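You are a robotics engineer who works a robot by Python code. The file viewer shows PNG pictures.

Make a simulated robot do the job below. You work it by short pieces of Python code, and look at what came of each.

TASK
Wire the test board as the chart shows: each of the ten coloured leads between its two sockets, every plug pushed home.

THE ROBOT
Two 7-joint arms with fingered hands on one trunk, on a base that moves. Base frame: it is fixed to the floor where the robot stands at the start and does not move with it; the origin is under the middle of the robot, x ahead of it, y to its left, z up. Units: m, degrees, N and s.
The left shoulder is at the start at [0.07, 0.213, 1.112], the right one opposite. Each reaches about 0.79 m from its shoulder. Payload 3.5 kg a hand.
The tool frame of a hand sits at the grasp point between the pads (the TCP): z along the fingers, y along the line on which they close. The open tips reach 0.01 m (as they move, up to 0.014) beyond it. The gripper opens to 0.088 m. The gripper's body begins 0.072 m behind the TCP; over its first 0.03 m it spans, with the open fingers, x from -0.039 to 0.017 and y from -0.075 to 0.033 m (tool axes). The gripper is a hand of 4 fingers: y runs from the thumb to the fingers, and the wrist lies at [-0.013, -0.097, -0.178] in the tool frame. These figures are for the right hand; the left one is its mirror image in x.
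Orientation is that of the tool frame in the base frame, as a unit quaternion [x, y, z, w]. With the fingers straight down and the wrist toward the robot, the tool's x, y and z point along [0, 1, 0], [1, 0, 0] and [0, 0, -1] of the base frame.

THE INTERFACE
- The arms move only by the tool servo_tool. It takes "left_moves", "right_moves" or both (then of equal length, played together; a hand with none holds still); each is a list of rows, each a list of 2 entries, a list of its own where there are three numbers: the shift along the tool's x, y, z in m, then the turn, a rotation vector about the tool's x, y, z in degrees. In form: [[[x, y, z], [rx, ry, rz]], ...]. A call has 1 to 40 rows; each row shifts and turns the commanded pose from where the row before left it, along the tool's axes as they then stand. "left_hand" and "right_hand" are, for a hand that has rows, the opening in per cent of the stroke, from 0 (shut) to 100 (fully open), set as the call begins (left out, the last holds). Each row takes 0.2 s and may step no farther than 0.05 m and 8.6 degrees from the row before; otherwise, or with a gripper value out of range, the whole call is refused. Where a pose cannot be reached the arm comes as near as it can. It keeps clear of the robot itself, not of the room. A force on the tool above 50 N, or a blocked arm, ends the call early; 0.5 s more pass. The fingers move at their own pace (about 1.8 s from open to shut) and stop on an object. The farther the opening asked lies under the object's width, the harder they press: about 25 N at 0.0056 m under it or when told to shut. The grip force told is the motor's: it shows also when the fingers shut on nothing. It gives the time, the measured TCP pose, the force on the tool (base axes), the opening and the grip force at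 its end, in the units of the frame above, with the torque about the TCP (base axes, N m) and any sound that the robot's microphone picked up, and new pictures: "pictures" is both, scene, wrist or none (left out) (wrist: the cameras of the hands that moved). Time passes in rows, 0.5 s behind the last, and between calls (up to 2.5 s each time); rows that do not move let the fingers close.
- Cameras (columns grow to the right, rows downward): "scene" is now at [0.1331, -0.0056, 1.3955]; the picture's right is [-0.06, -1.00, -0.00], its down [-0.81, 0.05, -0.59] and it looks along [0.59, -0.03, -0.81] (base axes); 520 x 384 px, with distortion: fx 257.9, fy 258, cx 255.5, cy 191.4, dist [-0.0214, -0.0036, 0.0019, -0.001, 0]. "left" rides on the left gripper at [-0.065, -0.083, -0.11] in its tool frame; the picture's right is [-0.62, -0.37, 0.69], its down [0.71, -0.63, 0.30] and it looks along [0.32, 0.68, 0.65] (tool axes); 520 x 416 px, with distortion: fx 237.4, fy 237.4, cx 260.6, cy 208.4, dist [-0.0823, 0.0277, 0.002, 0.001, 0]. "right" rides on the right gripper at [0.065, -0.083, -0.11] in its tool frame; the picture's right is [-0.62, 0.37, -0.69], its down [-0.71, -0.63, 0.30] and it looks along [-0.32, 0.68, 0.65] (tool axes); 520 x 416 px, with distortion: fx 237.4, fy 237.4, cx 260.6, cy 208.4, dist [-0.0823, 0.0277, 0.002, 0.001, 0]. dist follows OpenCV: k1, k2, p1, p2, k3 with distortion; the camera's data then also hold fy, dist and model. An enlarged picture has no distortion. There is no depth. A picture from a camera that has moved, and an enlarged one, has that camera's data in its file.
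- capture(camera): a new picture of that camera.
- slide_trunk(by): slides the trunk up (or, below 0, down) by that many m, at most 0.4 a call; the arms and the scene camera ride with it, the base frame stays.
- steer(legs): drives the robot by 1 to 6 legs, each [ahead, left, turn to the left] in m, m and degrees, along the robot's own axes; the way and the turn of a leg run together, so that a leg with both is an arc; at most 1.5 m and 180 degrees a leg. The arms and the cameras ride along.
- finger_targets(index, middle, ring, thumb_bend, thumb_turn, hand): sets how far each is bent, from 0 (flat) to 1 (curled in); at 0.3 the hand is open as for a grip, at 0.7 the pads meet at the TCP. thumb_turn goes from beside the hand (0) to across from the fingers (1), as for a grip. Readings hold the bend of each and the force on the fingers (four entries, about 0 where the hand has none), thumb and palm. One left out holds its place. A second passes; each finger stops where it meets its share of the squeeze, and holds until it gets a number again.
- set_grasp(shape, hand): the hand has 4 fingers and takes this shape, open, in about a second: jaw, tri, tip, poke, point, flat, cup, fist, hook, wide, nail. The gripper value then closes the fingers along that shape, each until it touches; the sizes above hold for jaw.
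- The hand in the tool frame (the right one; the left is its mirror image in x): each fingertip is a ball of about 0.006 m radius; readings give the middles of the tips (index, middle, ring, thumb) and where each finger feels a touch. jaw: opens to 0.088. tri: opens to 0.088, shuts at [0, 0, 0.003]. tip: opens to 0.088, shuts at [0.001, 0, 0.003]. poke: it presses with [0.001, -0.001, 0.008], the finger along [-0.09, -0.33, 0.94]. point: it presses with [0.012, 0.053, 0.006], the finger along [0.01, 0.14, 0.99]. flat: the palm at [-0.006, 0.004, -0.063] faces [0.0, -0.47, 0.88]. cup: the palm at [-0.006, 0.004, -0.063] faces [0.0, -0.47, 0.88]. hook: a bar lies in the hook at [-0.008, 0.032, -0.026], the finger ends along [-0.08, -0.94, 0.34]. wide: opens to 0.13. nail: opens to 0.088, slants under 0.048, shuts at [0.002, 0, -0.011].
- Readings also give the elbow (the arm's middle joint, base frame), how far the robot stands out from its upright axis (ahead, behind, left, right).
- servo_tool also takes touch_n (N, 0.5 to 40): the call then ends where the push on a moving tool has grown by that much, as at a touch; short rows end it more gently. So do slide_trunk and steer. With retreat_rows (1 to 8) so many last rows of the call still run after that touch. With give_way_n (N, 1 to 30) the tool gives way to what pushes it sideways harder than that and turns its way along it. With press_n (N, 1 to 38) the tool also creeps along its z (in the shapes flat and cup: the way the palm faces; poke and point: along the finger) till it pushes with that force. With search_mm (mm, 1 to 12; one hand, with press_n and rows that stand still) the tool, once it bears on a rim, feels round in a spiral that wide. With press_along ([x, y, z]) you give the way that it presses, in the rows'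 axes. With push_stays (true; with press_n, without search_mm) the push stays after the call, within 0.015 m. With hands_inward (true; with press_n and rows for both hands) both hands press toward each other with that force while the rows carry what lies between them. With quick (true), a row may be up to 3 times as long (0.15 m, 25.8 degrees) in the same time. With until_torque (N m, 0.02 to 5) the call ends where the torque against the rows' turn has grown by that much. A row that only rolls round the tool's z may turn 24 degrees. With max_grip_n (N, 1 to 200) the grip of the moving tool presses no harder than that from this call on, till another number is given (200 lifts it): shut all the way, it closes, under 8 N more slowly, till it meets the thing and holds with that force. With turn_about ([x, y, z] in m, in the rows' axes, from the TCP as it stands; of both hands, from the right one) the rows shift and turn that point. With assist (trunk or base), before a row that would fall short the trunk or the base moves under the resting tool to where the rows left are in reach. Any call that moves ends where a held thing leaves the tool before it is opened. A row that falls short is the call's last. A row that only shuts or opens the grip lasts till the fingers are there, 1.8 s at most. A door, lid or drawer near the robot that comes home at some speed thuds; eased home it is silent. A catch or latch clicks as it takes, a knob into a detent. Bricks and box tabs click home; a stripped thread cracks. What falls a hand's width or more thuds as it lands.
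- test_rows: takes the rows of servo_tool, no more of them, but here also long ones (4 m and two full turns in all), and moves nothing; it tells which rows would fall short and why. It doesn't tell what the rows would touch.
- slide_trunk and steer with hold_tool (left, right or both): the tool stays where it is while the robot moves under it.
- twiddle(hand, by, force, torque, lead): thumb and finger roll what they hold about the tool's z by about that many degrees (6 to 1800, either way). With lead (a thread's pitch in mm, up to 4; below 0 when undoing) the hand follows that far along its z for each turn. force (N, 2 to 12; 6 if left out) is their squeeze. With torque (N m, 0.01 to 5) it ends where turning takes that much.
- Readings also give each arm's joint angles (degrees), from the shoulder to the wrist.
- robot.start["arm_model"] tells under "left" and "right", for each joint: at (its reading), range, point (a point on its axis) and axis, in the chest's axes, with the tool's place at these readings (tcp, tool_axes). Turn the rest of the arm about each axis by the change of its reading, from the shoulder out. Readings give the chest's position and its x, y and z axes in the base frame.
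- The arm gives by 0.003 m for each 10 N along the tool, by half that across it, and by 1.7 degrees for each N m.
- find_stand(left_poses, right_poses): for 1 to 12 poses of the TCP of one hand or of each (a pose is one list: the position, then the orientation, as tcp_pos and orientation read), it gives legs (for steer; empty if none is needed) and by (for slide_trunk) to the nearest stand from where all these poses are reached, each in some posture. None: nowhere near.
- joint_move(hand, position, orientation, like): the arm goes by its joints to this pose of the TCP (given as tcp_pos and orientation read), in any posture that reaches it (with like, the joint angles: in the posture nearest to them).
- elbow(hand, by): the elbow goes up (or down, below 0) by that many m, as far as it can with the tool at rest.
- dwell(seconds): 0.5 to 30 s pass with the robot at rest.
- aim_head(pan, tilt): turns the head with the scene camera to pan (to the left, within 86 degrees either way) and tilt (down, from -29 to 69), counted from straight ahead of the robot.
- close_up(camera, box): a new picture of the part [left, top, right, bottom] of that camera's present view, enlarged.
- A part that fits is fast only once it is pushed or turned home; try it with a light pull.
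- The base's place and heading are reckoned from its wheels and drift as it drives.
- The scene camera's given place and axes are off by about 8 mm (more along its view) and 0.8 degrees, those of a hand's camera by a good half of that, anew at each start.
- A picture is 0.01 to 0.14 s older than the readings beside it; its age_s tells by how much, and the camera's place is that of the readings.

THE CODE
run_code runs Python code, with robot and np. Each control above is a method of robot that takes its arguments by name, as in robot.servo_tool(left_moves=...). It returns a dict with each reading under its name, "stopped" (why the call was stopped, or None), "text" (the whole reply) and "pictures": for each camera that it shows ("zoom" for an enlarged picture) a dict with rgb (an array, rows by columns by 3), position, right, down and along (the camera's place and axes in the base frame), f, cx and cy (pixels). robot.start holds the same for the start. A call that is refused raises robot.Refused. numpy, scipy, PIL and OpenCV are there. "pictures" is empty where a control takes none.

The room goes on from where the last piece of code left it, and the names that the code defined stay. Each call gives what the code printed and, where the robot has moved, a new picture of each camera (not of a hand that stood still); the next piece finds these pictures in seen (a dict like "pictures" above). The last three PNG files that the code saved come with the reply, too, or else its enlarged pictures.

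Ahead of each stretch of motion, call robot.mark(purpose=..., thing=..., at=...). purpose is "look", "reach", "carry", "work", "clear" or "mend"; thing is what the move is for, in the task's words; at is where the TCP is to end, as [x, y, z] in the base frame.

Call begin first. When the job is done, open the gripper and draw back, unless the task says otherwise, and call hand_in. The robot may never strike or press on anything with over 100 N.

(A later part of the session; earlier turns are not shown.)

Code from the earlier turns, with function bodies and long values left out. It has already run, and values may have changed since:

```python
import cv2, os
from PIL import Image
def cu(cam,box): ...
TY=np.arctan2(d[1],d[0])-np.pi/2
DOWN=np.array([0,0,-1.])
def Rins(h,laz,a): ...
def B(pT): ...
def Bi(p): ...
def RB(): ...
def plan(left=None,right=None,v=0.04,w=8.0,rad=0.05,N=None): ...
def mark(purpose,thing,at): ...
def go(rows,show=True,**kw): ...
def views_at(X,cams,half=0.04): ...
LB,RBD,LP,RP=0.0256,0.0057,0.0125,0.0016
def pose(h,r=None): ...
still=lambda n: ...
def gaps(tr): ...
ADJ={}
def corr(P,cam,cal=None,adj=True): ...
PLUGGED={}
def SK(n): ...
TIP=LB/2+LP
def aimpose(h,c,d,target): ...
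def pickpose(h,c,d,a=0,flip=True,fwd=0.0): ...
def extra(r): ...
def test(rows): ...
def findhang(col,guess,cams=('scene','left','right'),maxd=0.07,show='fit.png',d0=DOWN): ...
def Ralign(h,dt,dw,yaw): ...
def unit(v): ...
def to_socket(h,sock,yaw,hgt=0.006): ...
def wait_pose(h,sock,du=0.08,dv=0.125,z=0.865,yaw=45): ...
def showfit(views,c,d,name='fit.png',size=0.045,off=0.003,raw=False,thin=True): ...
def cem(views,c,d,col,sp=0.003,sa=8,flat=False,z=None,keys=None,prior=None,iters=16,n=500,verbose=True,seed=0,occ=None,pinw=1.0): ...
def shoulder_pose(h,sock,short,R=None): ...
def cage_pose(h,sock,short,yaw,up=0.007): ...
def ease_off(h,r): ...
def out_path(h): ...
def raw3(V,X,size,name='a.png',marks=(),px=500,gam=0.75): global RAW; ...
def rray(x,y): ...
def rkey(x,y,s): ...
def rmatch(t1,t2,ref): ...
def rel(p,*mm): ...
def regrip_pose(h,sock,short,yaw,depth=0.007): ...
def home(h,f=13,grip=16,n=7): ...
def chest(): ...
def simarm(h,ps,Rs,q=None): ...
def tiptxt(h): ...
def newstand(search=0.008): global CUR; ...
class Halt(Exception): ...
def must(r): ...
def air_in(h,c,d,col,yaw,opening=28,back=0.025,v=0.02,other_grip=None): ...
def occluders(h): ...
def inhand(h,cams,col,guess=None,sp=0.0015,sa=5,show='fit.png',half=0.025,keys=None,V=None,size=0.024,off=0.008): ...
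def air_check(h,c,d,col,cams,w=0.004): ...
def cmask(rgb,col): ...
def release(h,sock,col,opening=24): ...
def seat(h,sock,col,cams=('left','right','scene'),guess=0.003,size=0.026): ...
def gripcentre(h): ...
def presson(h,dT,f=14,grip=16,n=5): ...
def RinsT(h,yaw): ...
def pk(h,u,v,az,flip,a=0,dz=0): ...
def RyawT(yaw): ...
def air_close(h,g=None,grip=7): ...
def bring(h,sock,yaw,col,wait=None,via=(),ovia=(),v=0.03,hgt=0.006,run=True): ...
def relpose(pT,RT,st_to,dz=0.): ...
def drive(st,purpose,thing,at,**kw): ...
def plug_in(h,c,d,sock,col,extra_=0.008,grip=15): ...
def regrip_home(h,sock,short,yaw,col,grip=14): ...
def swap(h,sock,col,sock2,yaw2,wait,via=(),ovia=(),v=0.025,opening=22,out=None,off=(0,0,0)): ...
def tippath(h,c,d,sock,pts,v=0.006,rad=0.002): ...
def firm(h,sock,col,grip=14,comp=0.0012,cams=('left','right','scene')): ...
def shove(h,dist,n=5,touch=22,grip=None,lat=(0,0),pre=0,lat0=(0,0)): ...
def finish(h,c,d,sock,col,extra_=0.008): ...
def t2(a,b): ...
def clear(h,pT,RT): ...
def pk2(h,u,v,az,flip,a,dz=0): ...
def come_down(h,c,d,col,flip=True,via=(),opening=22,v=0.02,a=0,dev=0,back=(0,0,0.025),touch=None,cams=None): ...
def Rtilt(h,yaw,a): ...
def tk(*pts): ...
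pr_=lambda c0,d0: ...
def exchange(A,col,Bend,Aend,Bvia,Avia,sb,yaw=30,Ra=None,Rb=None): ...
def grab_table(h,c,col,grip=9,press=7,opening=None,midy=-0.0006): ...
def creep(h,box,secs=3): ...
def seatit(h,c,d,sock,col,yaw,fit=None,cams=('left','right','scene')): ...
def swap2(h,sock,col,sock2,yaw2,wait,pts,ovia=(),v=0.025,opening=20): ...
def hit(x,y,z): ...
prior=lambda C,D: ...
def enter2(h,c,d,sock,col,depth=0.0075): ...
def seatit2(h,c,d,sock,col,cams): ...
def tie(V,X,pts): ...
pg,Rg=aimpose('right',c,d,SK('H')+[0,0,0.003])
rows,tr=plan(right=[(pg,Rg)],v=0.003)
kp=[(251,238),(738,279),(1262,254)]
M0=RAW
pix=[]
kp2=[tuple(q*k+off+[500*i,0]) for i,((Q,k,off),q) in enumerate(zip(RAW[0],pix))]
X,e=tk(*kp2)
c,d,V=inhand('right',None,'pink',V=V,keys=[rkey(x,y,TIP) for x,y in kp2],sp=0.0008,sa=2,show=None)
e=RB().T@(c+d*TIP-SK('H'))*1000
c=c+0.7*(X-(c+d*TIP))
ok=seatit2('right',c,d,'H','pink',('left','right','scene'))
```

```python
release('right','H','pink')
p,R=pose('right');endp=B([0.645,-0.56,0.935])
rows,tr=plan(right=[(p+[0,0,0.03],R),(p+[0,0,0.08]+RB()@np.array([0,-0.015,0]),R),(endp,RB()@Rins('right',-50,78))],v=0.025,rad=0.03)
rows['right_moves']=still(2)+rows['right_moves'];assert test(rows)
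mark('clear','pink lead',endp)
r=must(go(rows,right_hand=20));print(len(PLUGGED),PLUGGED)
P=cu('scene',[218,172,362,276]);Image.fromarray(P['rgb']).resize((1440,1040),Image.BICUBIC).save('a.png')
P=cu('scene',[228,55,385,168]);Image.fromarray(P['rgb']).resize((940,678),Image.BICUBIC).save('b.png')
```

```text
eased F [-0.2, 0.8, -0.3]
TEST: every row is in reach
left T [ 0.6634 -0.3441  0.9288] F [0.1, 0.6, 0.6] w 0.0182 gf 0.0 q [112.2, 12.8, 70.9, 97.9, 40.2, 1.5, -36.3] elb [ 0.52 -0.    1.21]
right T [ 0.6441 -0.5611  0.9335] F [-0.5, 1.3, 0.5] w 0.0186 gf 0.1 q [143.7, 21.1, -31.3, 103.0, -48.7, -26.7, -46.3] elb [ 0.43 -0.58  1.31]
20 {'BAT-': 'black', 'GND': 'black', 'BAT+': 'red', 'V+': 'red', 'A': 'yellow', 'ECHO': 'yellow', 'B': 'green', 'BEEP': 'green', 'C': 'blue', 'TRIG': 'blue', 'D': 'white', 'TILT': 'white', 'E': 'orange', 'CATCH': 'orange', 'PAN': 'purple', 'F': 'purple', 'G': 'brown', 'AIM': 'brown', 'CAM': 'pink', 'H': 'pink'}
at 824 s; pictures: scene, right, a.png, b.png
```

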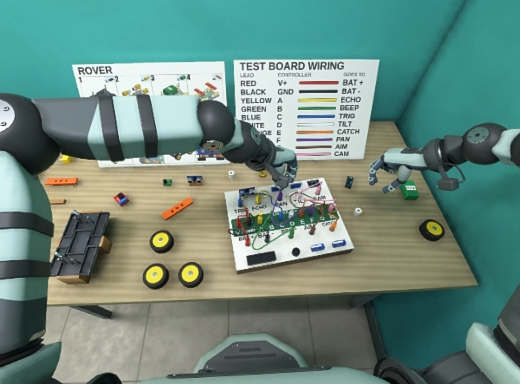

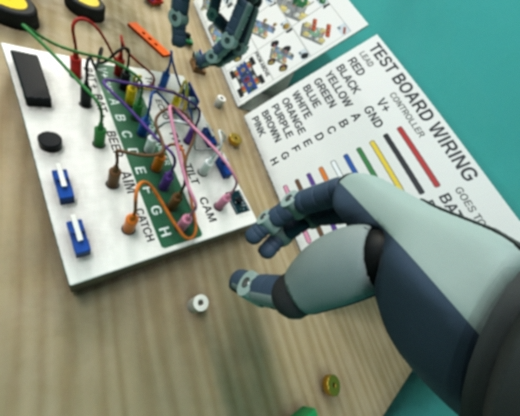

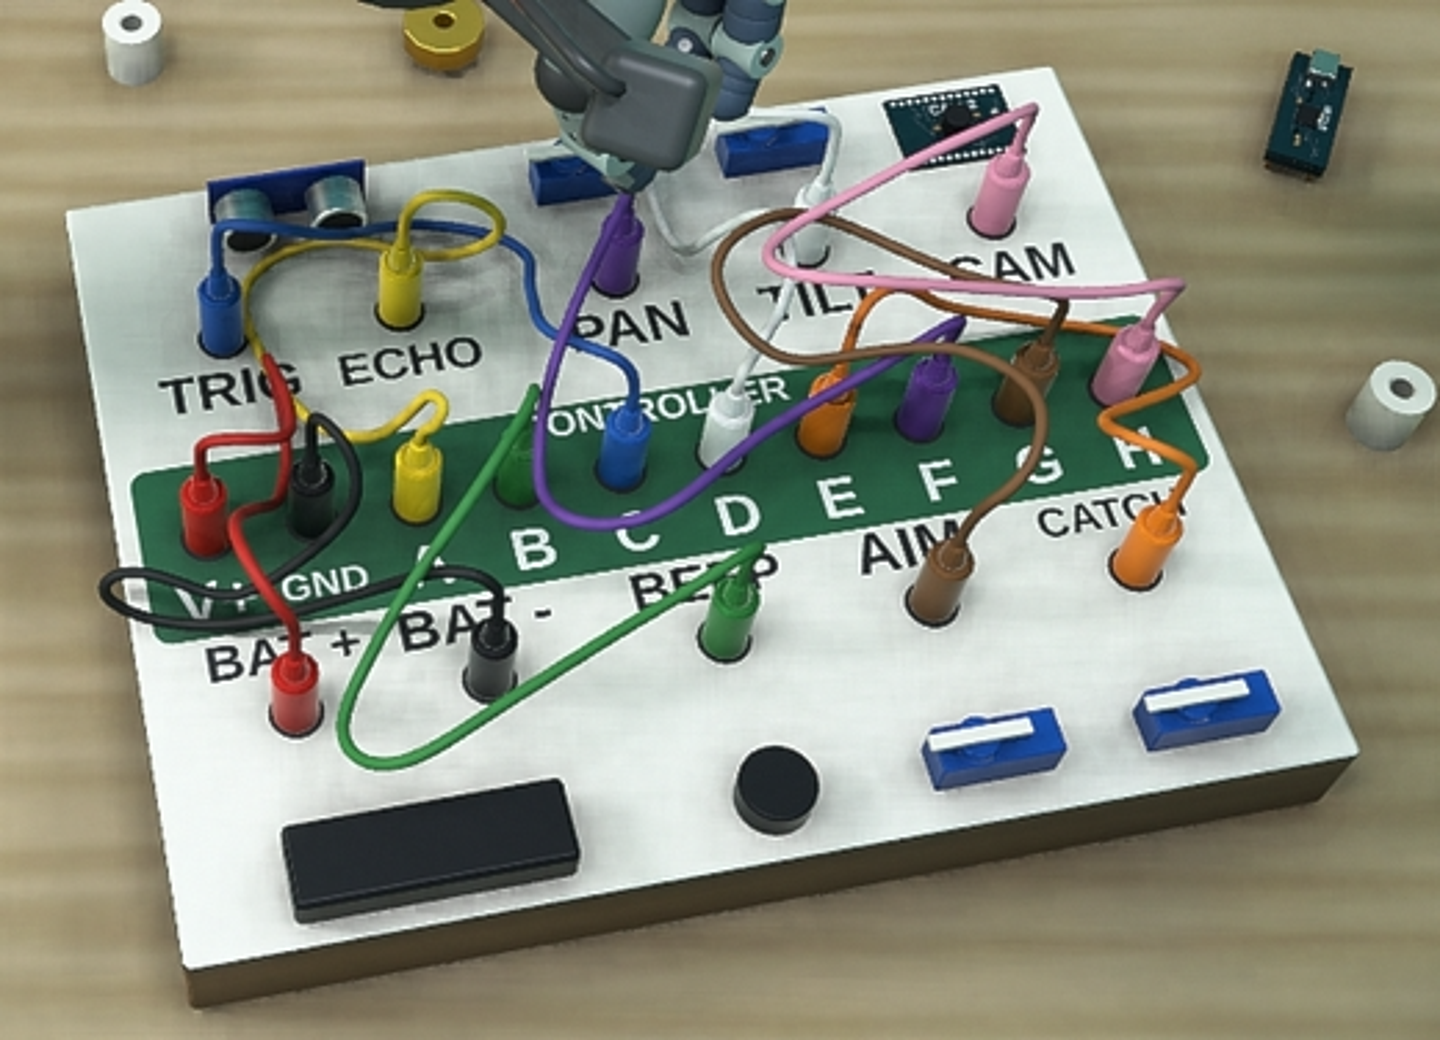

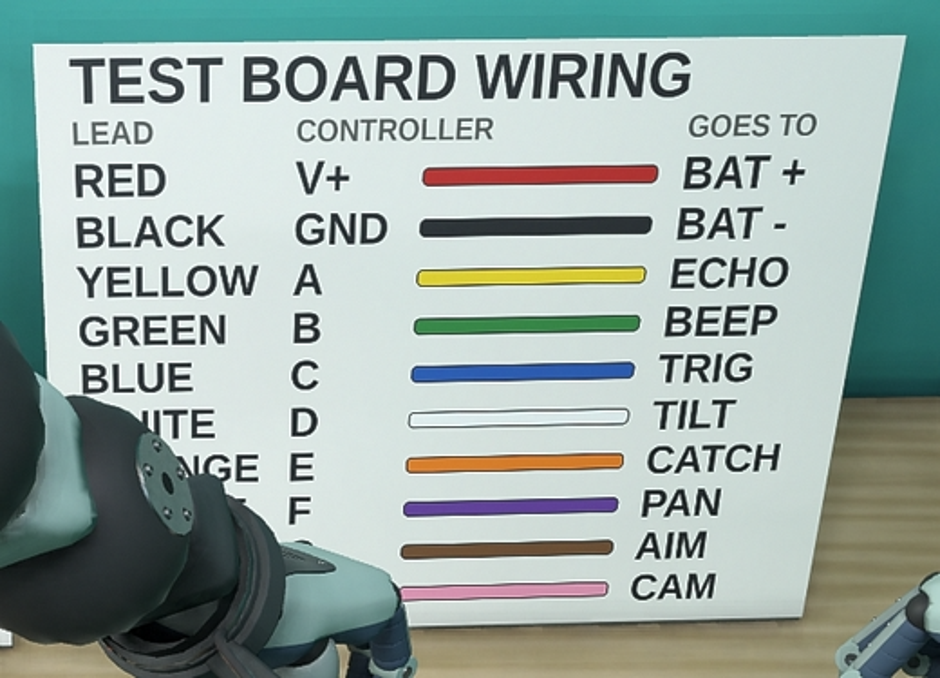

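```python
order=['V+','GND','A','B','C','D','E','F','G','H','BAT+','BAT-','BEEP','AIM','CATCH','TRIG','ECHO','PAN','TILT','CAM']
tiles={'scene':[],'left':[],'right':[]}
for s in order:
    cs=SK(s)+[0,0,LB/2]
    for cam in tiles:
        try:
            V=views_at(cs,[cam],half=0.022);showfit(V,cs,DOWN,'t.png',size=0.022,off=0.0);im=np.array(Image.open('t.png').convert('RGB').resize((320,320)))
        except Exception as e: im=np.zeros((320,320,3),np.uint8)
        im=np.ascontiguousarray(im);cv2.putText(im,s,(4,22),cv2.FONT_HERSHEY_SIMPLEX,0.75,(255,0,255),2);tiles[cam].append(im)
for cam,nm in (('scene','a.png'),('left','b.png'),('right','c.png')):
    T=tiles[cam];Image.fromarray(np.vstack([np.hstack(T[i*5:i*5+5]) for i in range(4)])).save(nm)
```

```text
not in view left
not in view left
at 824 s; pictures: a.png, b.png, c.png
```

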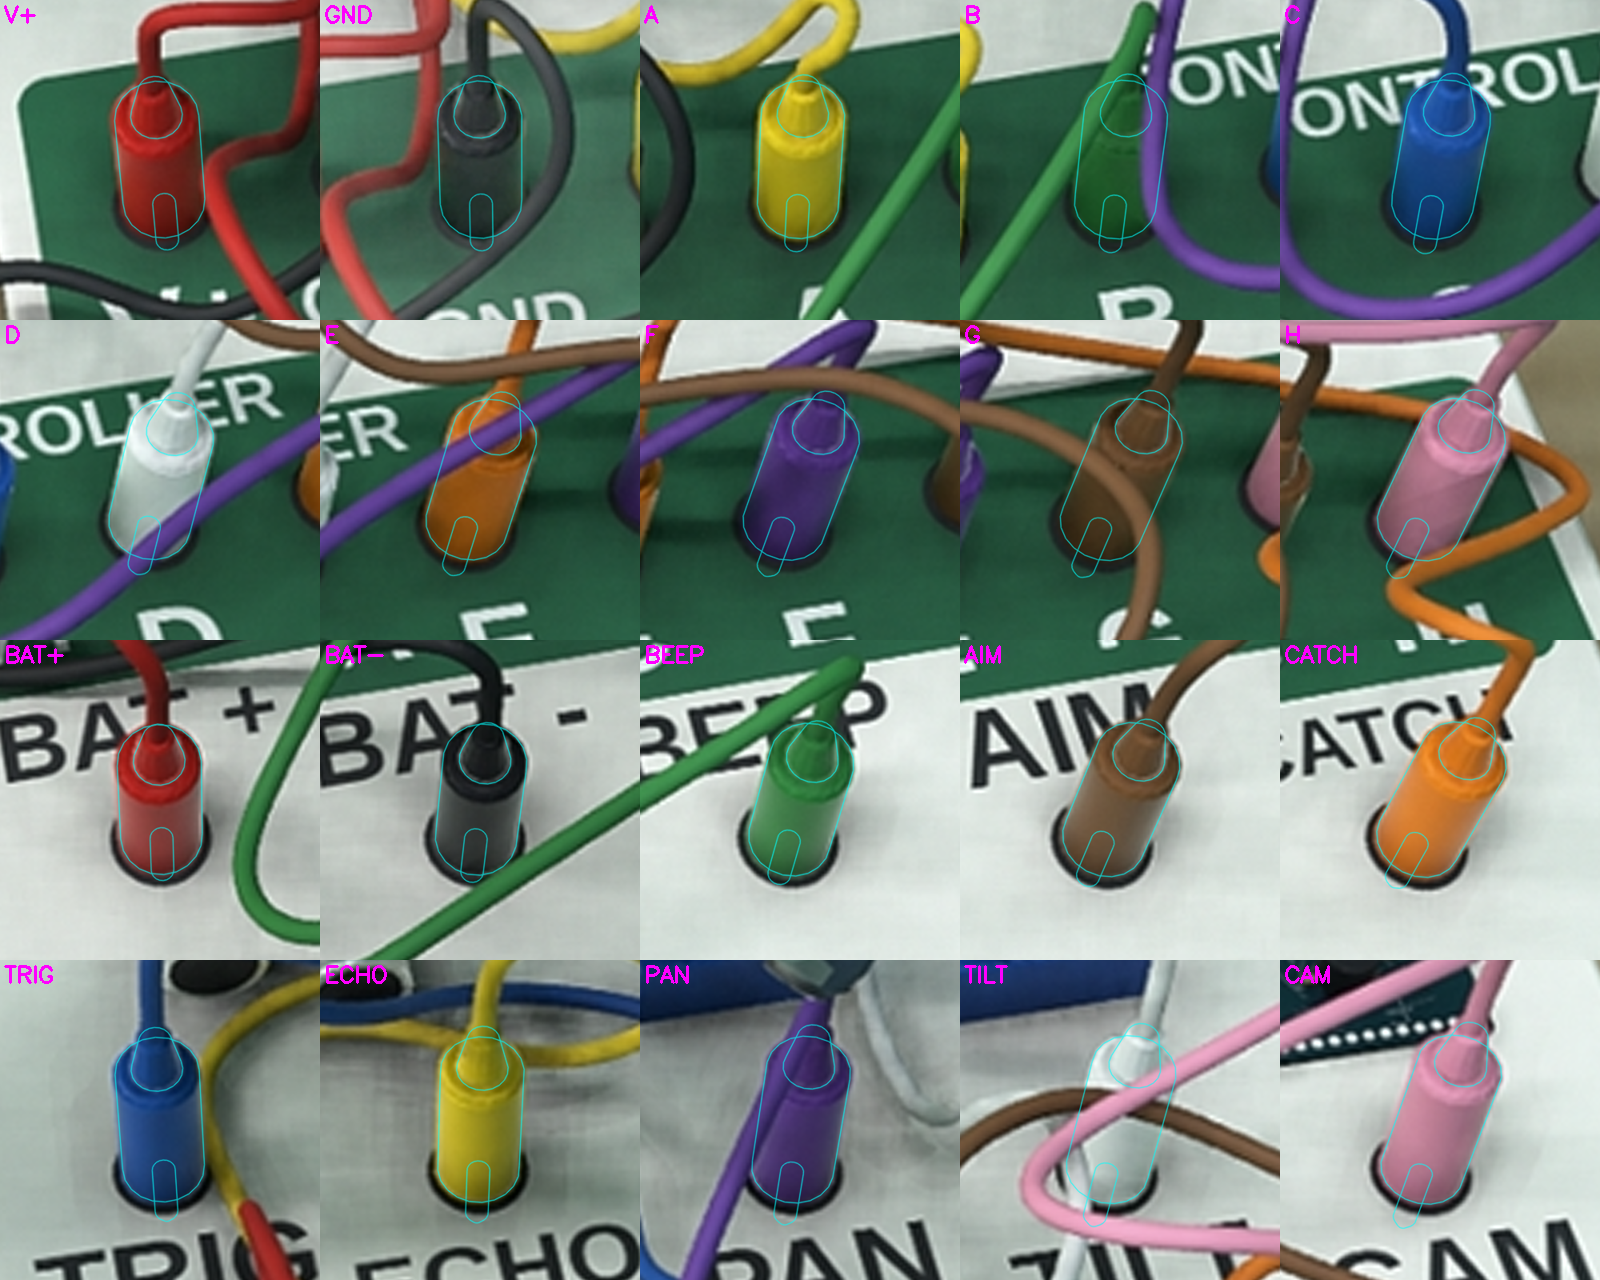

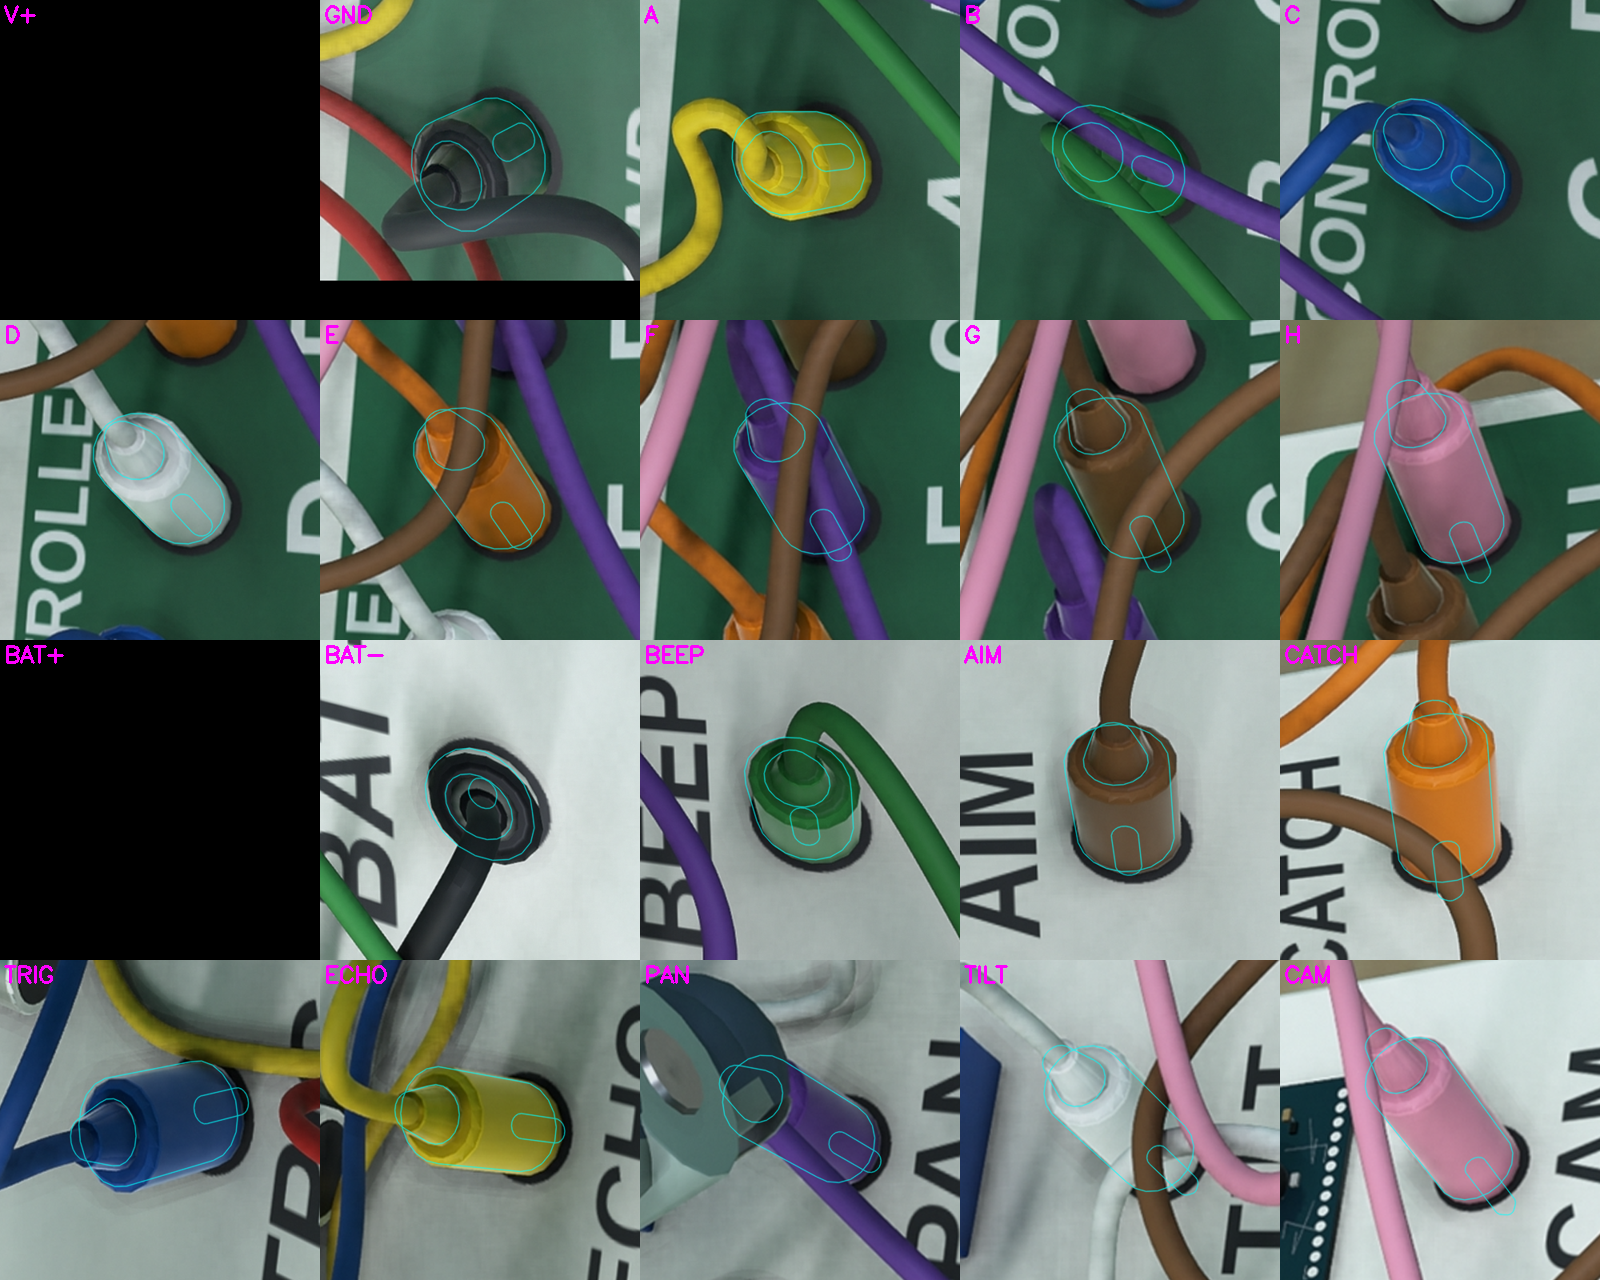

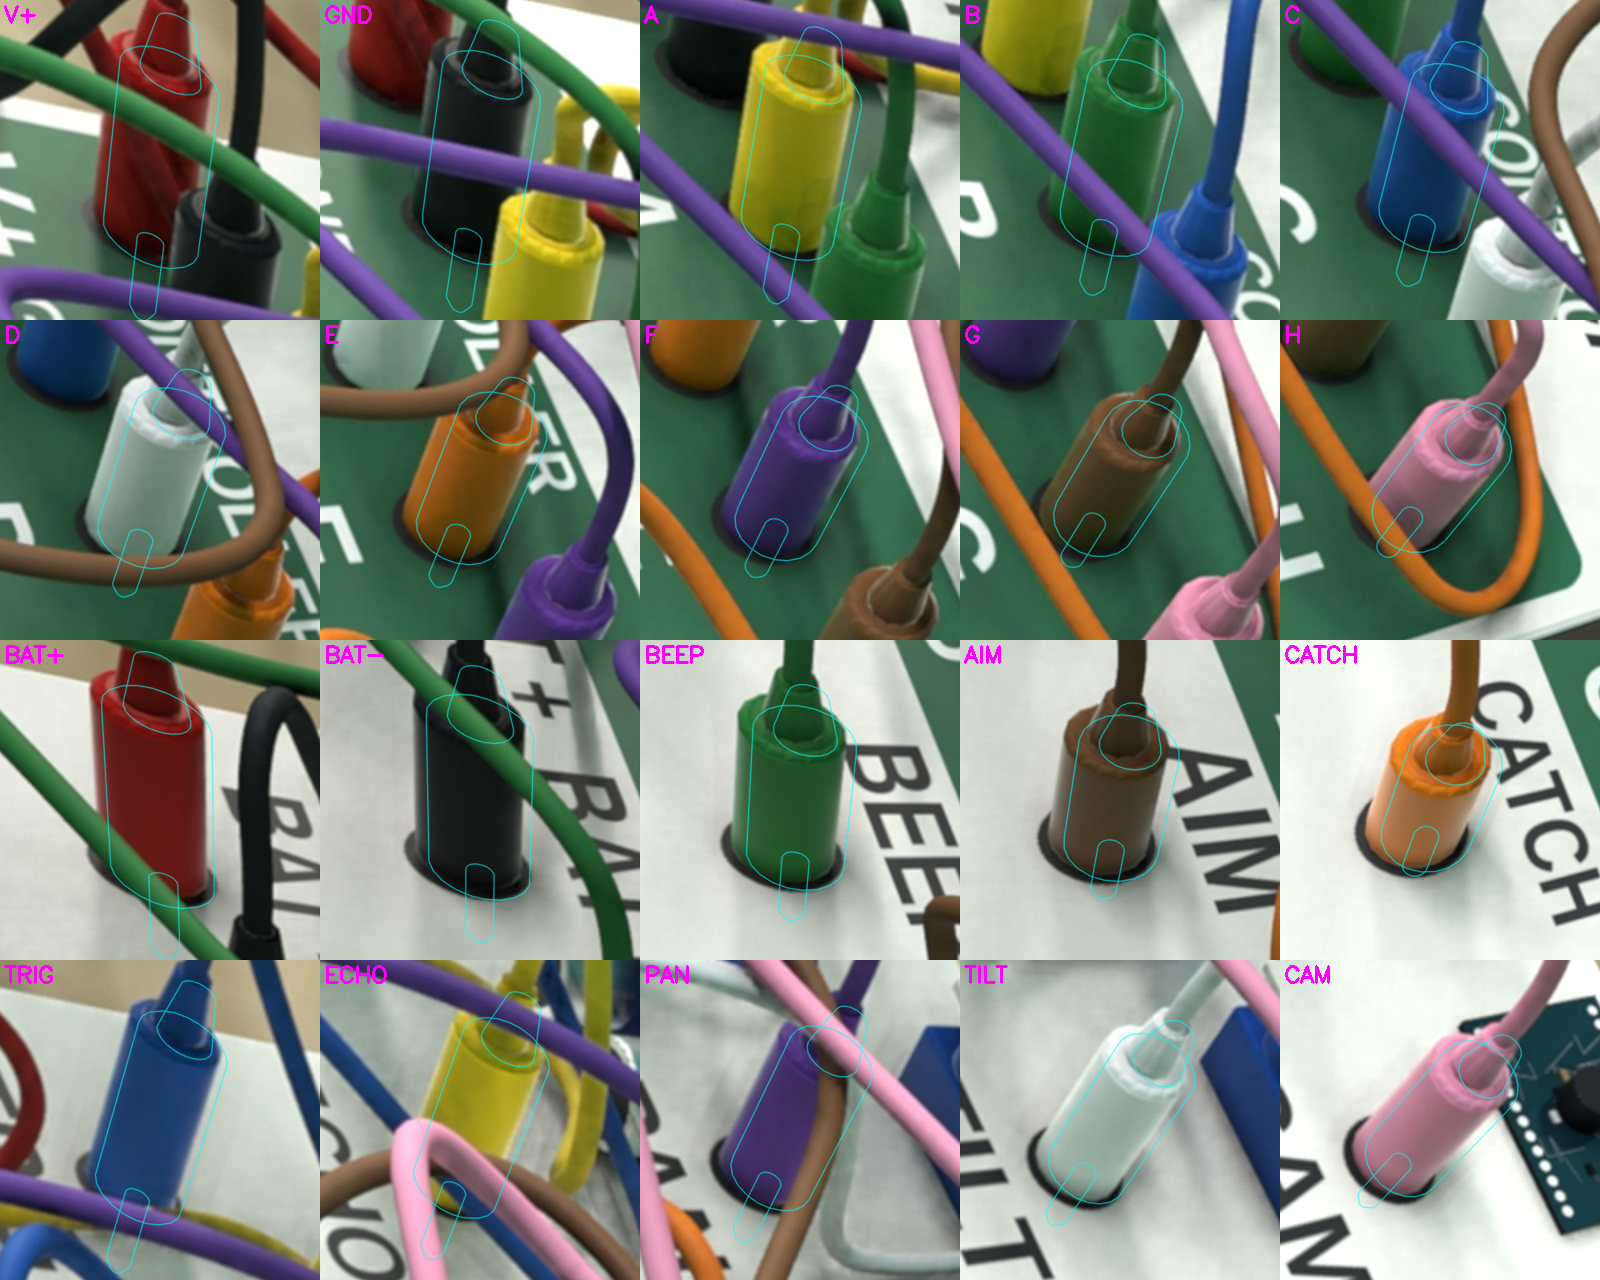

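```python
pl,Rl=pose('left');pr,Rr=pose('right')
EL=B([0.55,-0.12,1.03]);ER=B([0.56,-0.55,1.03])
rows,tr=plan(left=[(pl+RB()@np.array([-0.01,0.03,0.06]),Rl),(EL,Rl)],right=[(pr+RB()@np.array([-0.01,0,0.05]),Rr),(ER,Rr)],v=0.03,rad=0.04)
print(len(rows['left_moves']),gaps(tr).min(),{k:min(clear('right',Bi(a_),RB().T@b_)[k] for a_,b_ in zip(*tr['right'])) for k in('chart','wall')})
assert test(rows) and gaps(tr).min()>0.03
mark('clear','test board',EL)
r=must(go(rows,left_hand=100,right_hand=100));print(r['stands out'])
P=cu('scene',[0,110,520,330]);Image.fromarray(P['rgb']).resize((1300,int(1300*P['rgb'].shape[0]/P['rgb'].shape[1])),Image.BICUBIC).save('a.png')
Image.fromarray(robot.start['pictures']['scene']['rgb']).resize((1040,768),Image.BICUBIC).save('b.png')
P=cu('scene',[215,55,385,276]);print(P['rgb'].shape);Image.fromarray(P['rgb']).resize((1200,int(1200*P['rgb'].shape[0]/P['rgb'].shape[1])),Image.BICUBIC).save('c.png')
```

```text
Traceback (most recent call last):
  File "code339", line 4, in <module>
    print(len(rows['left_moves']),gaps(tr).min(),{k:min(clear('right',Bi(a_),RB().T@b_)[k] for a_,b_ in zip(*tr['right'])) for k in('chart','wall')})
                                                    ~~~^^^^^^^^^^^^^^^^^^^^^^^^^^^^^^^^^^^^^^^^^^^^^^^^^^^^^^^^^^^^^^^^^^^
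  File "code339", line 4, in <genexpr>
    print(len(rows['left_moves']),gaps(tr).min(),{k:min(clear('right',Bi(a_),RB().T@b_)[k] for a_,b_ in zip(*tr['right'])) for k in('chart','wall')})
                                                                      ~~^^^^
  File "code20", line 4, in Bi
    def Bi(p): return T(b2w(p))
                      ~^^^^^^^^
TypeError: 'list' object is not callable
at 824 s; pictures: none, as the robot has not moved
```

```python
def T(p):
    p=np.array(p,float);c,s=np.cos(TY),np.sin(TY);return np.array([c*p[0]+s*p[1],-s*p[0]+c*p[1],*p[2:]])
pl,Rl=pose('left');pr,Rr=pose('right');print(Bi(pl),Bi(pr));assert np.linalg.norm(Bi(pr)-[0.644,-0.561,0.9335])<0.005
EL=B([0.55,-0.12,1.03]);ER=B([0.56,-0.55,1.03]);assert np.linalg.norm(Bi(EL)-[0.55,-0.12,1.03])<1e-6
rows,tr=plan(left=[(pl+RB()@np.array([-0.01,0.03,0.06]),Rl),(EL,Rl)],right=[(pr+RB()@np.array([-0.01,0,0.05]),Rr),(ER,Rr)],v=0.03,rad=0.04)
CL={k:min(clear('right',Bi(a_),RB().T@b_)[k] for a_,b_ in zip(*tr['right'])) for k in('chart','wall')}
print(len(rows['left_moves']),gaps(tr).min(),CL)
assert test(rows) and gaps(tr).min()>0.03 and CL['wall']>0.05
mark('clear','test board',EL)
r=must(go(rows,left_hand=100,right_hand=100));print(r['stands out'])
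P=cu('scene',[0,0,519,383]);Image.fromarray(r['pictures']['scene']['rgb'] if r['pictures'] else P['rgb']).resize((1040,768),Image.BICUBIC).save('a.png')
Image.fromarray(robot.start['pictures']['scene']['rgb']).resize((1040,768),Image.BICUBIC).save('b.png')
P=cu('scene',[170,55,470,276]);print(P['rgb'].shape);Image.fromarray(P['rgb']).resize((1300,int(1300*P['rgb'].shape[0]/P['rgb'].shape[1])),Image.BICUBIC).save('c.png')
```

```text
[ 0.6634 -0.3441  0.9288] [ 0.6441 -0.5611  0.9335]
13 0.16407292172875382 {'chart': 0.255, 'wall': 0.142}
TEST: every row is in reach
left T [ 0.5491 -0.1176  1.0316] F [0.0, 0.4, 0.0] w 0.0877 gf 0.1 q [137.3, 62.8, 73.4, 135.0, 54.8, -18.1, -40.5] elb [0.36 0.21 1.22]
right T [ 0.5593 -0.5495  1.0303] F [-0.8, 0.4, -0.9] w 0.0818 gf 0.0 q [161.0, 7.1, -49.7, 118.7, -62.8, -34.6, -43.7] elb [ 0.36 -0.52  1.37]
[0.446, 0.265, 0.528, 0.476]
(385, 520, 3)
at 829 s; pictures: scene, right, left, a.png, b.png, c.png
```

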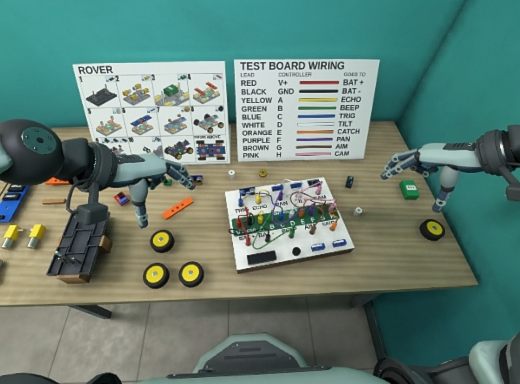

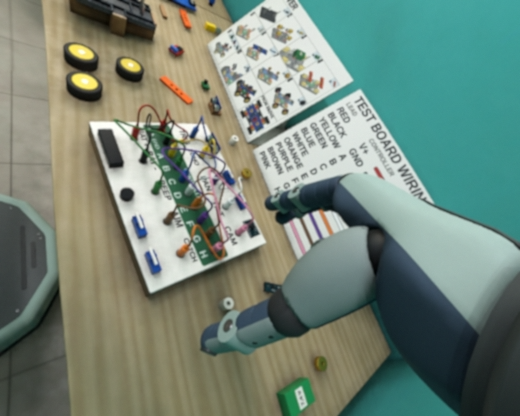

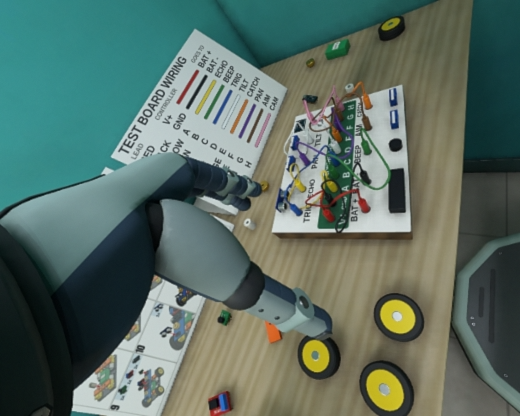

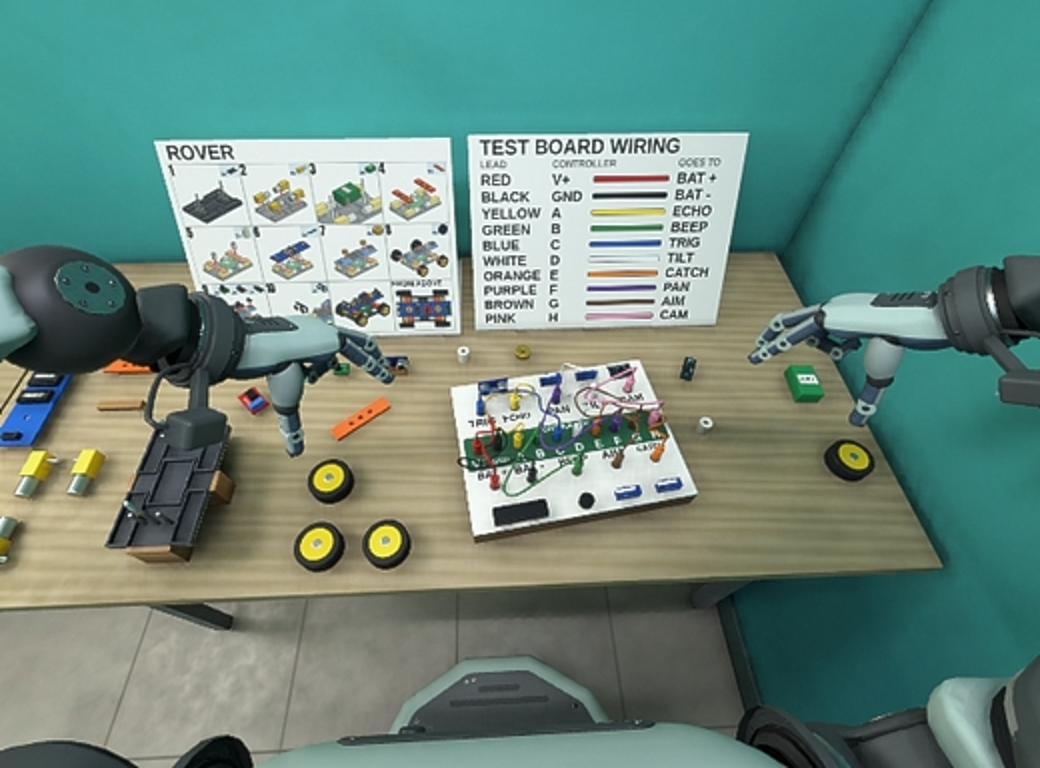

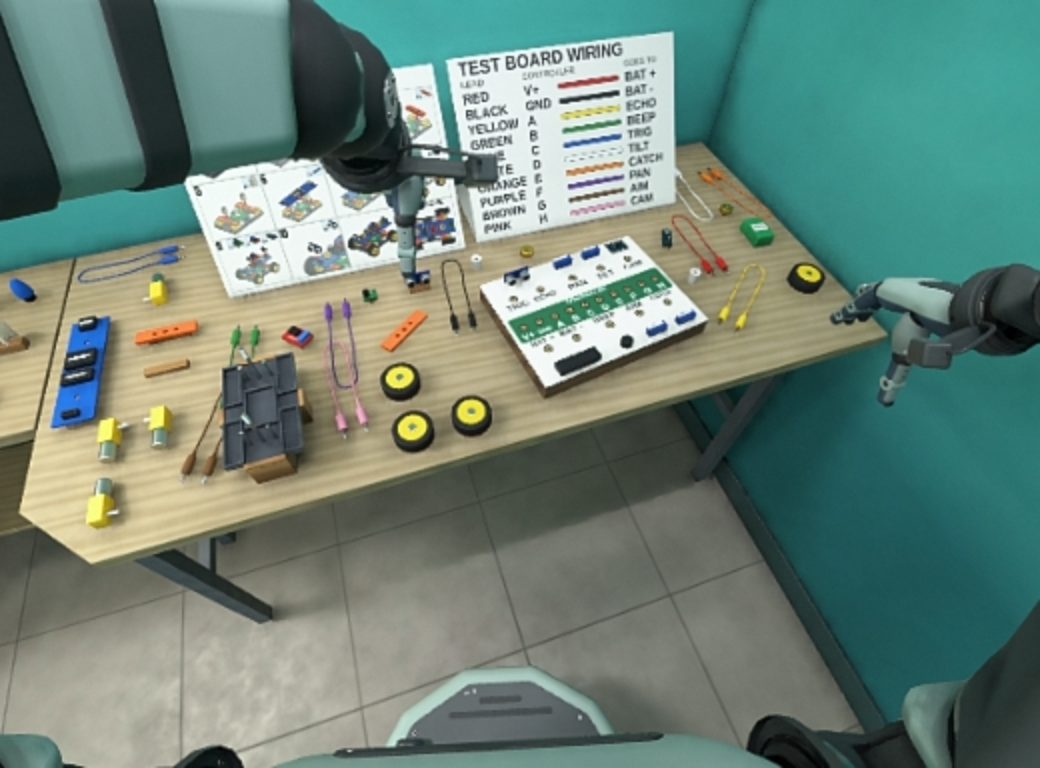

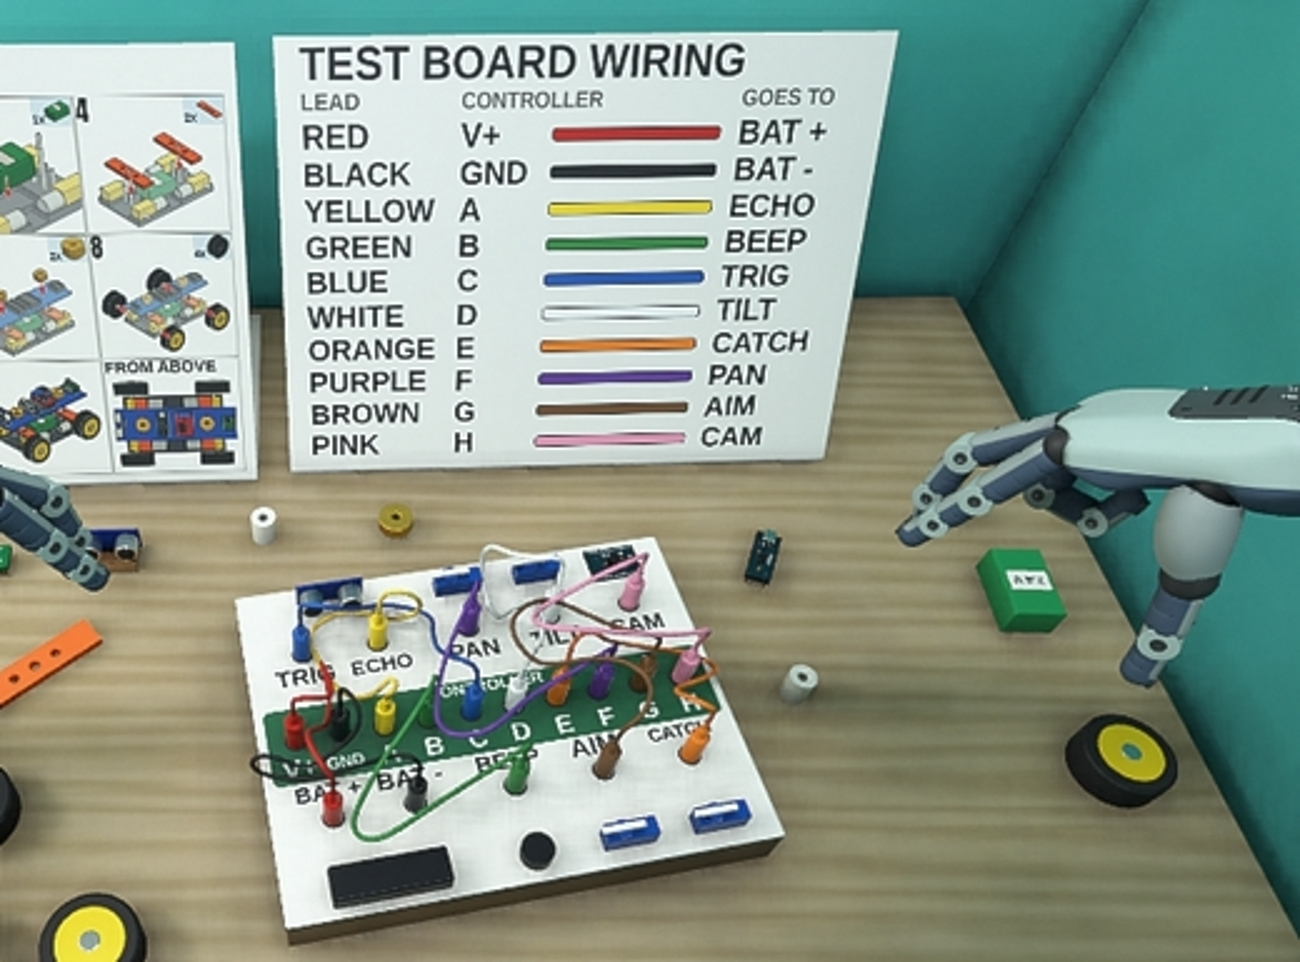

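Request:
hand_in()

```text
Handed in.
```

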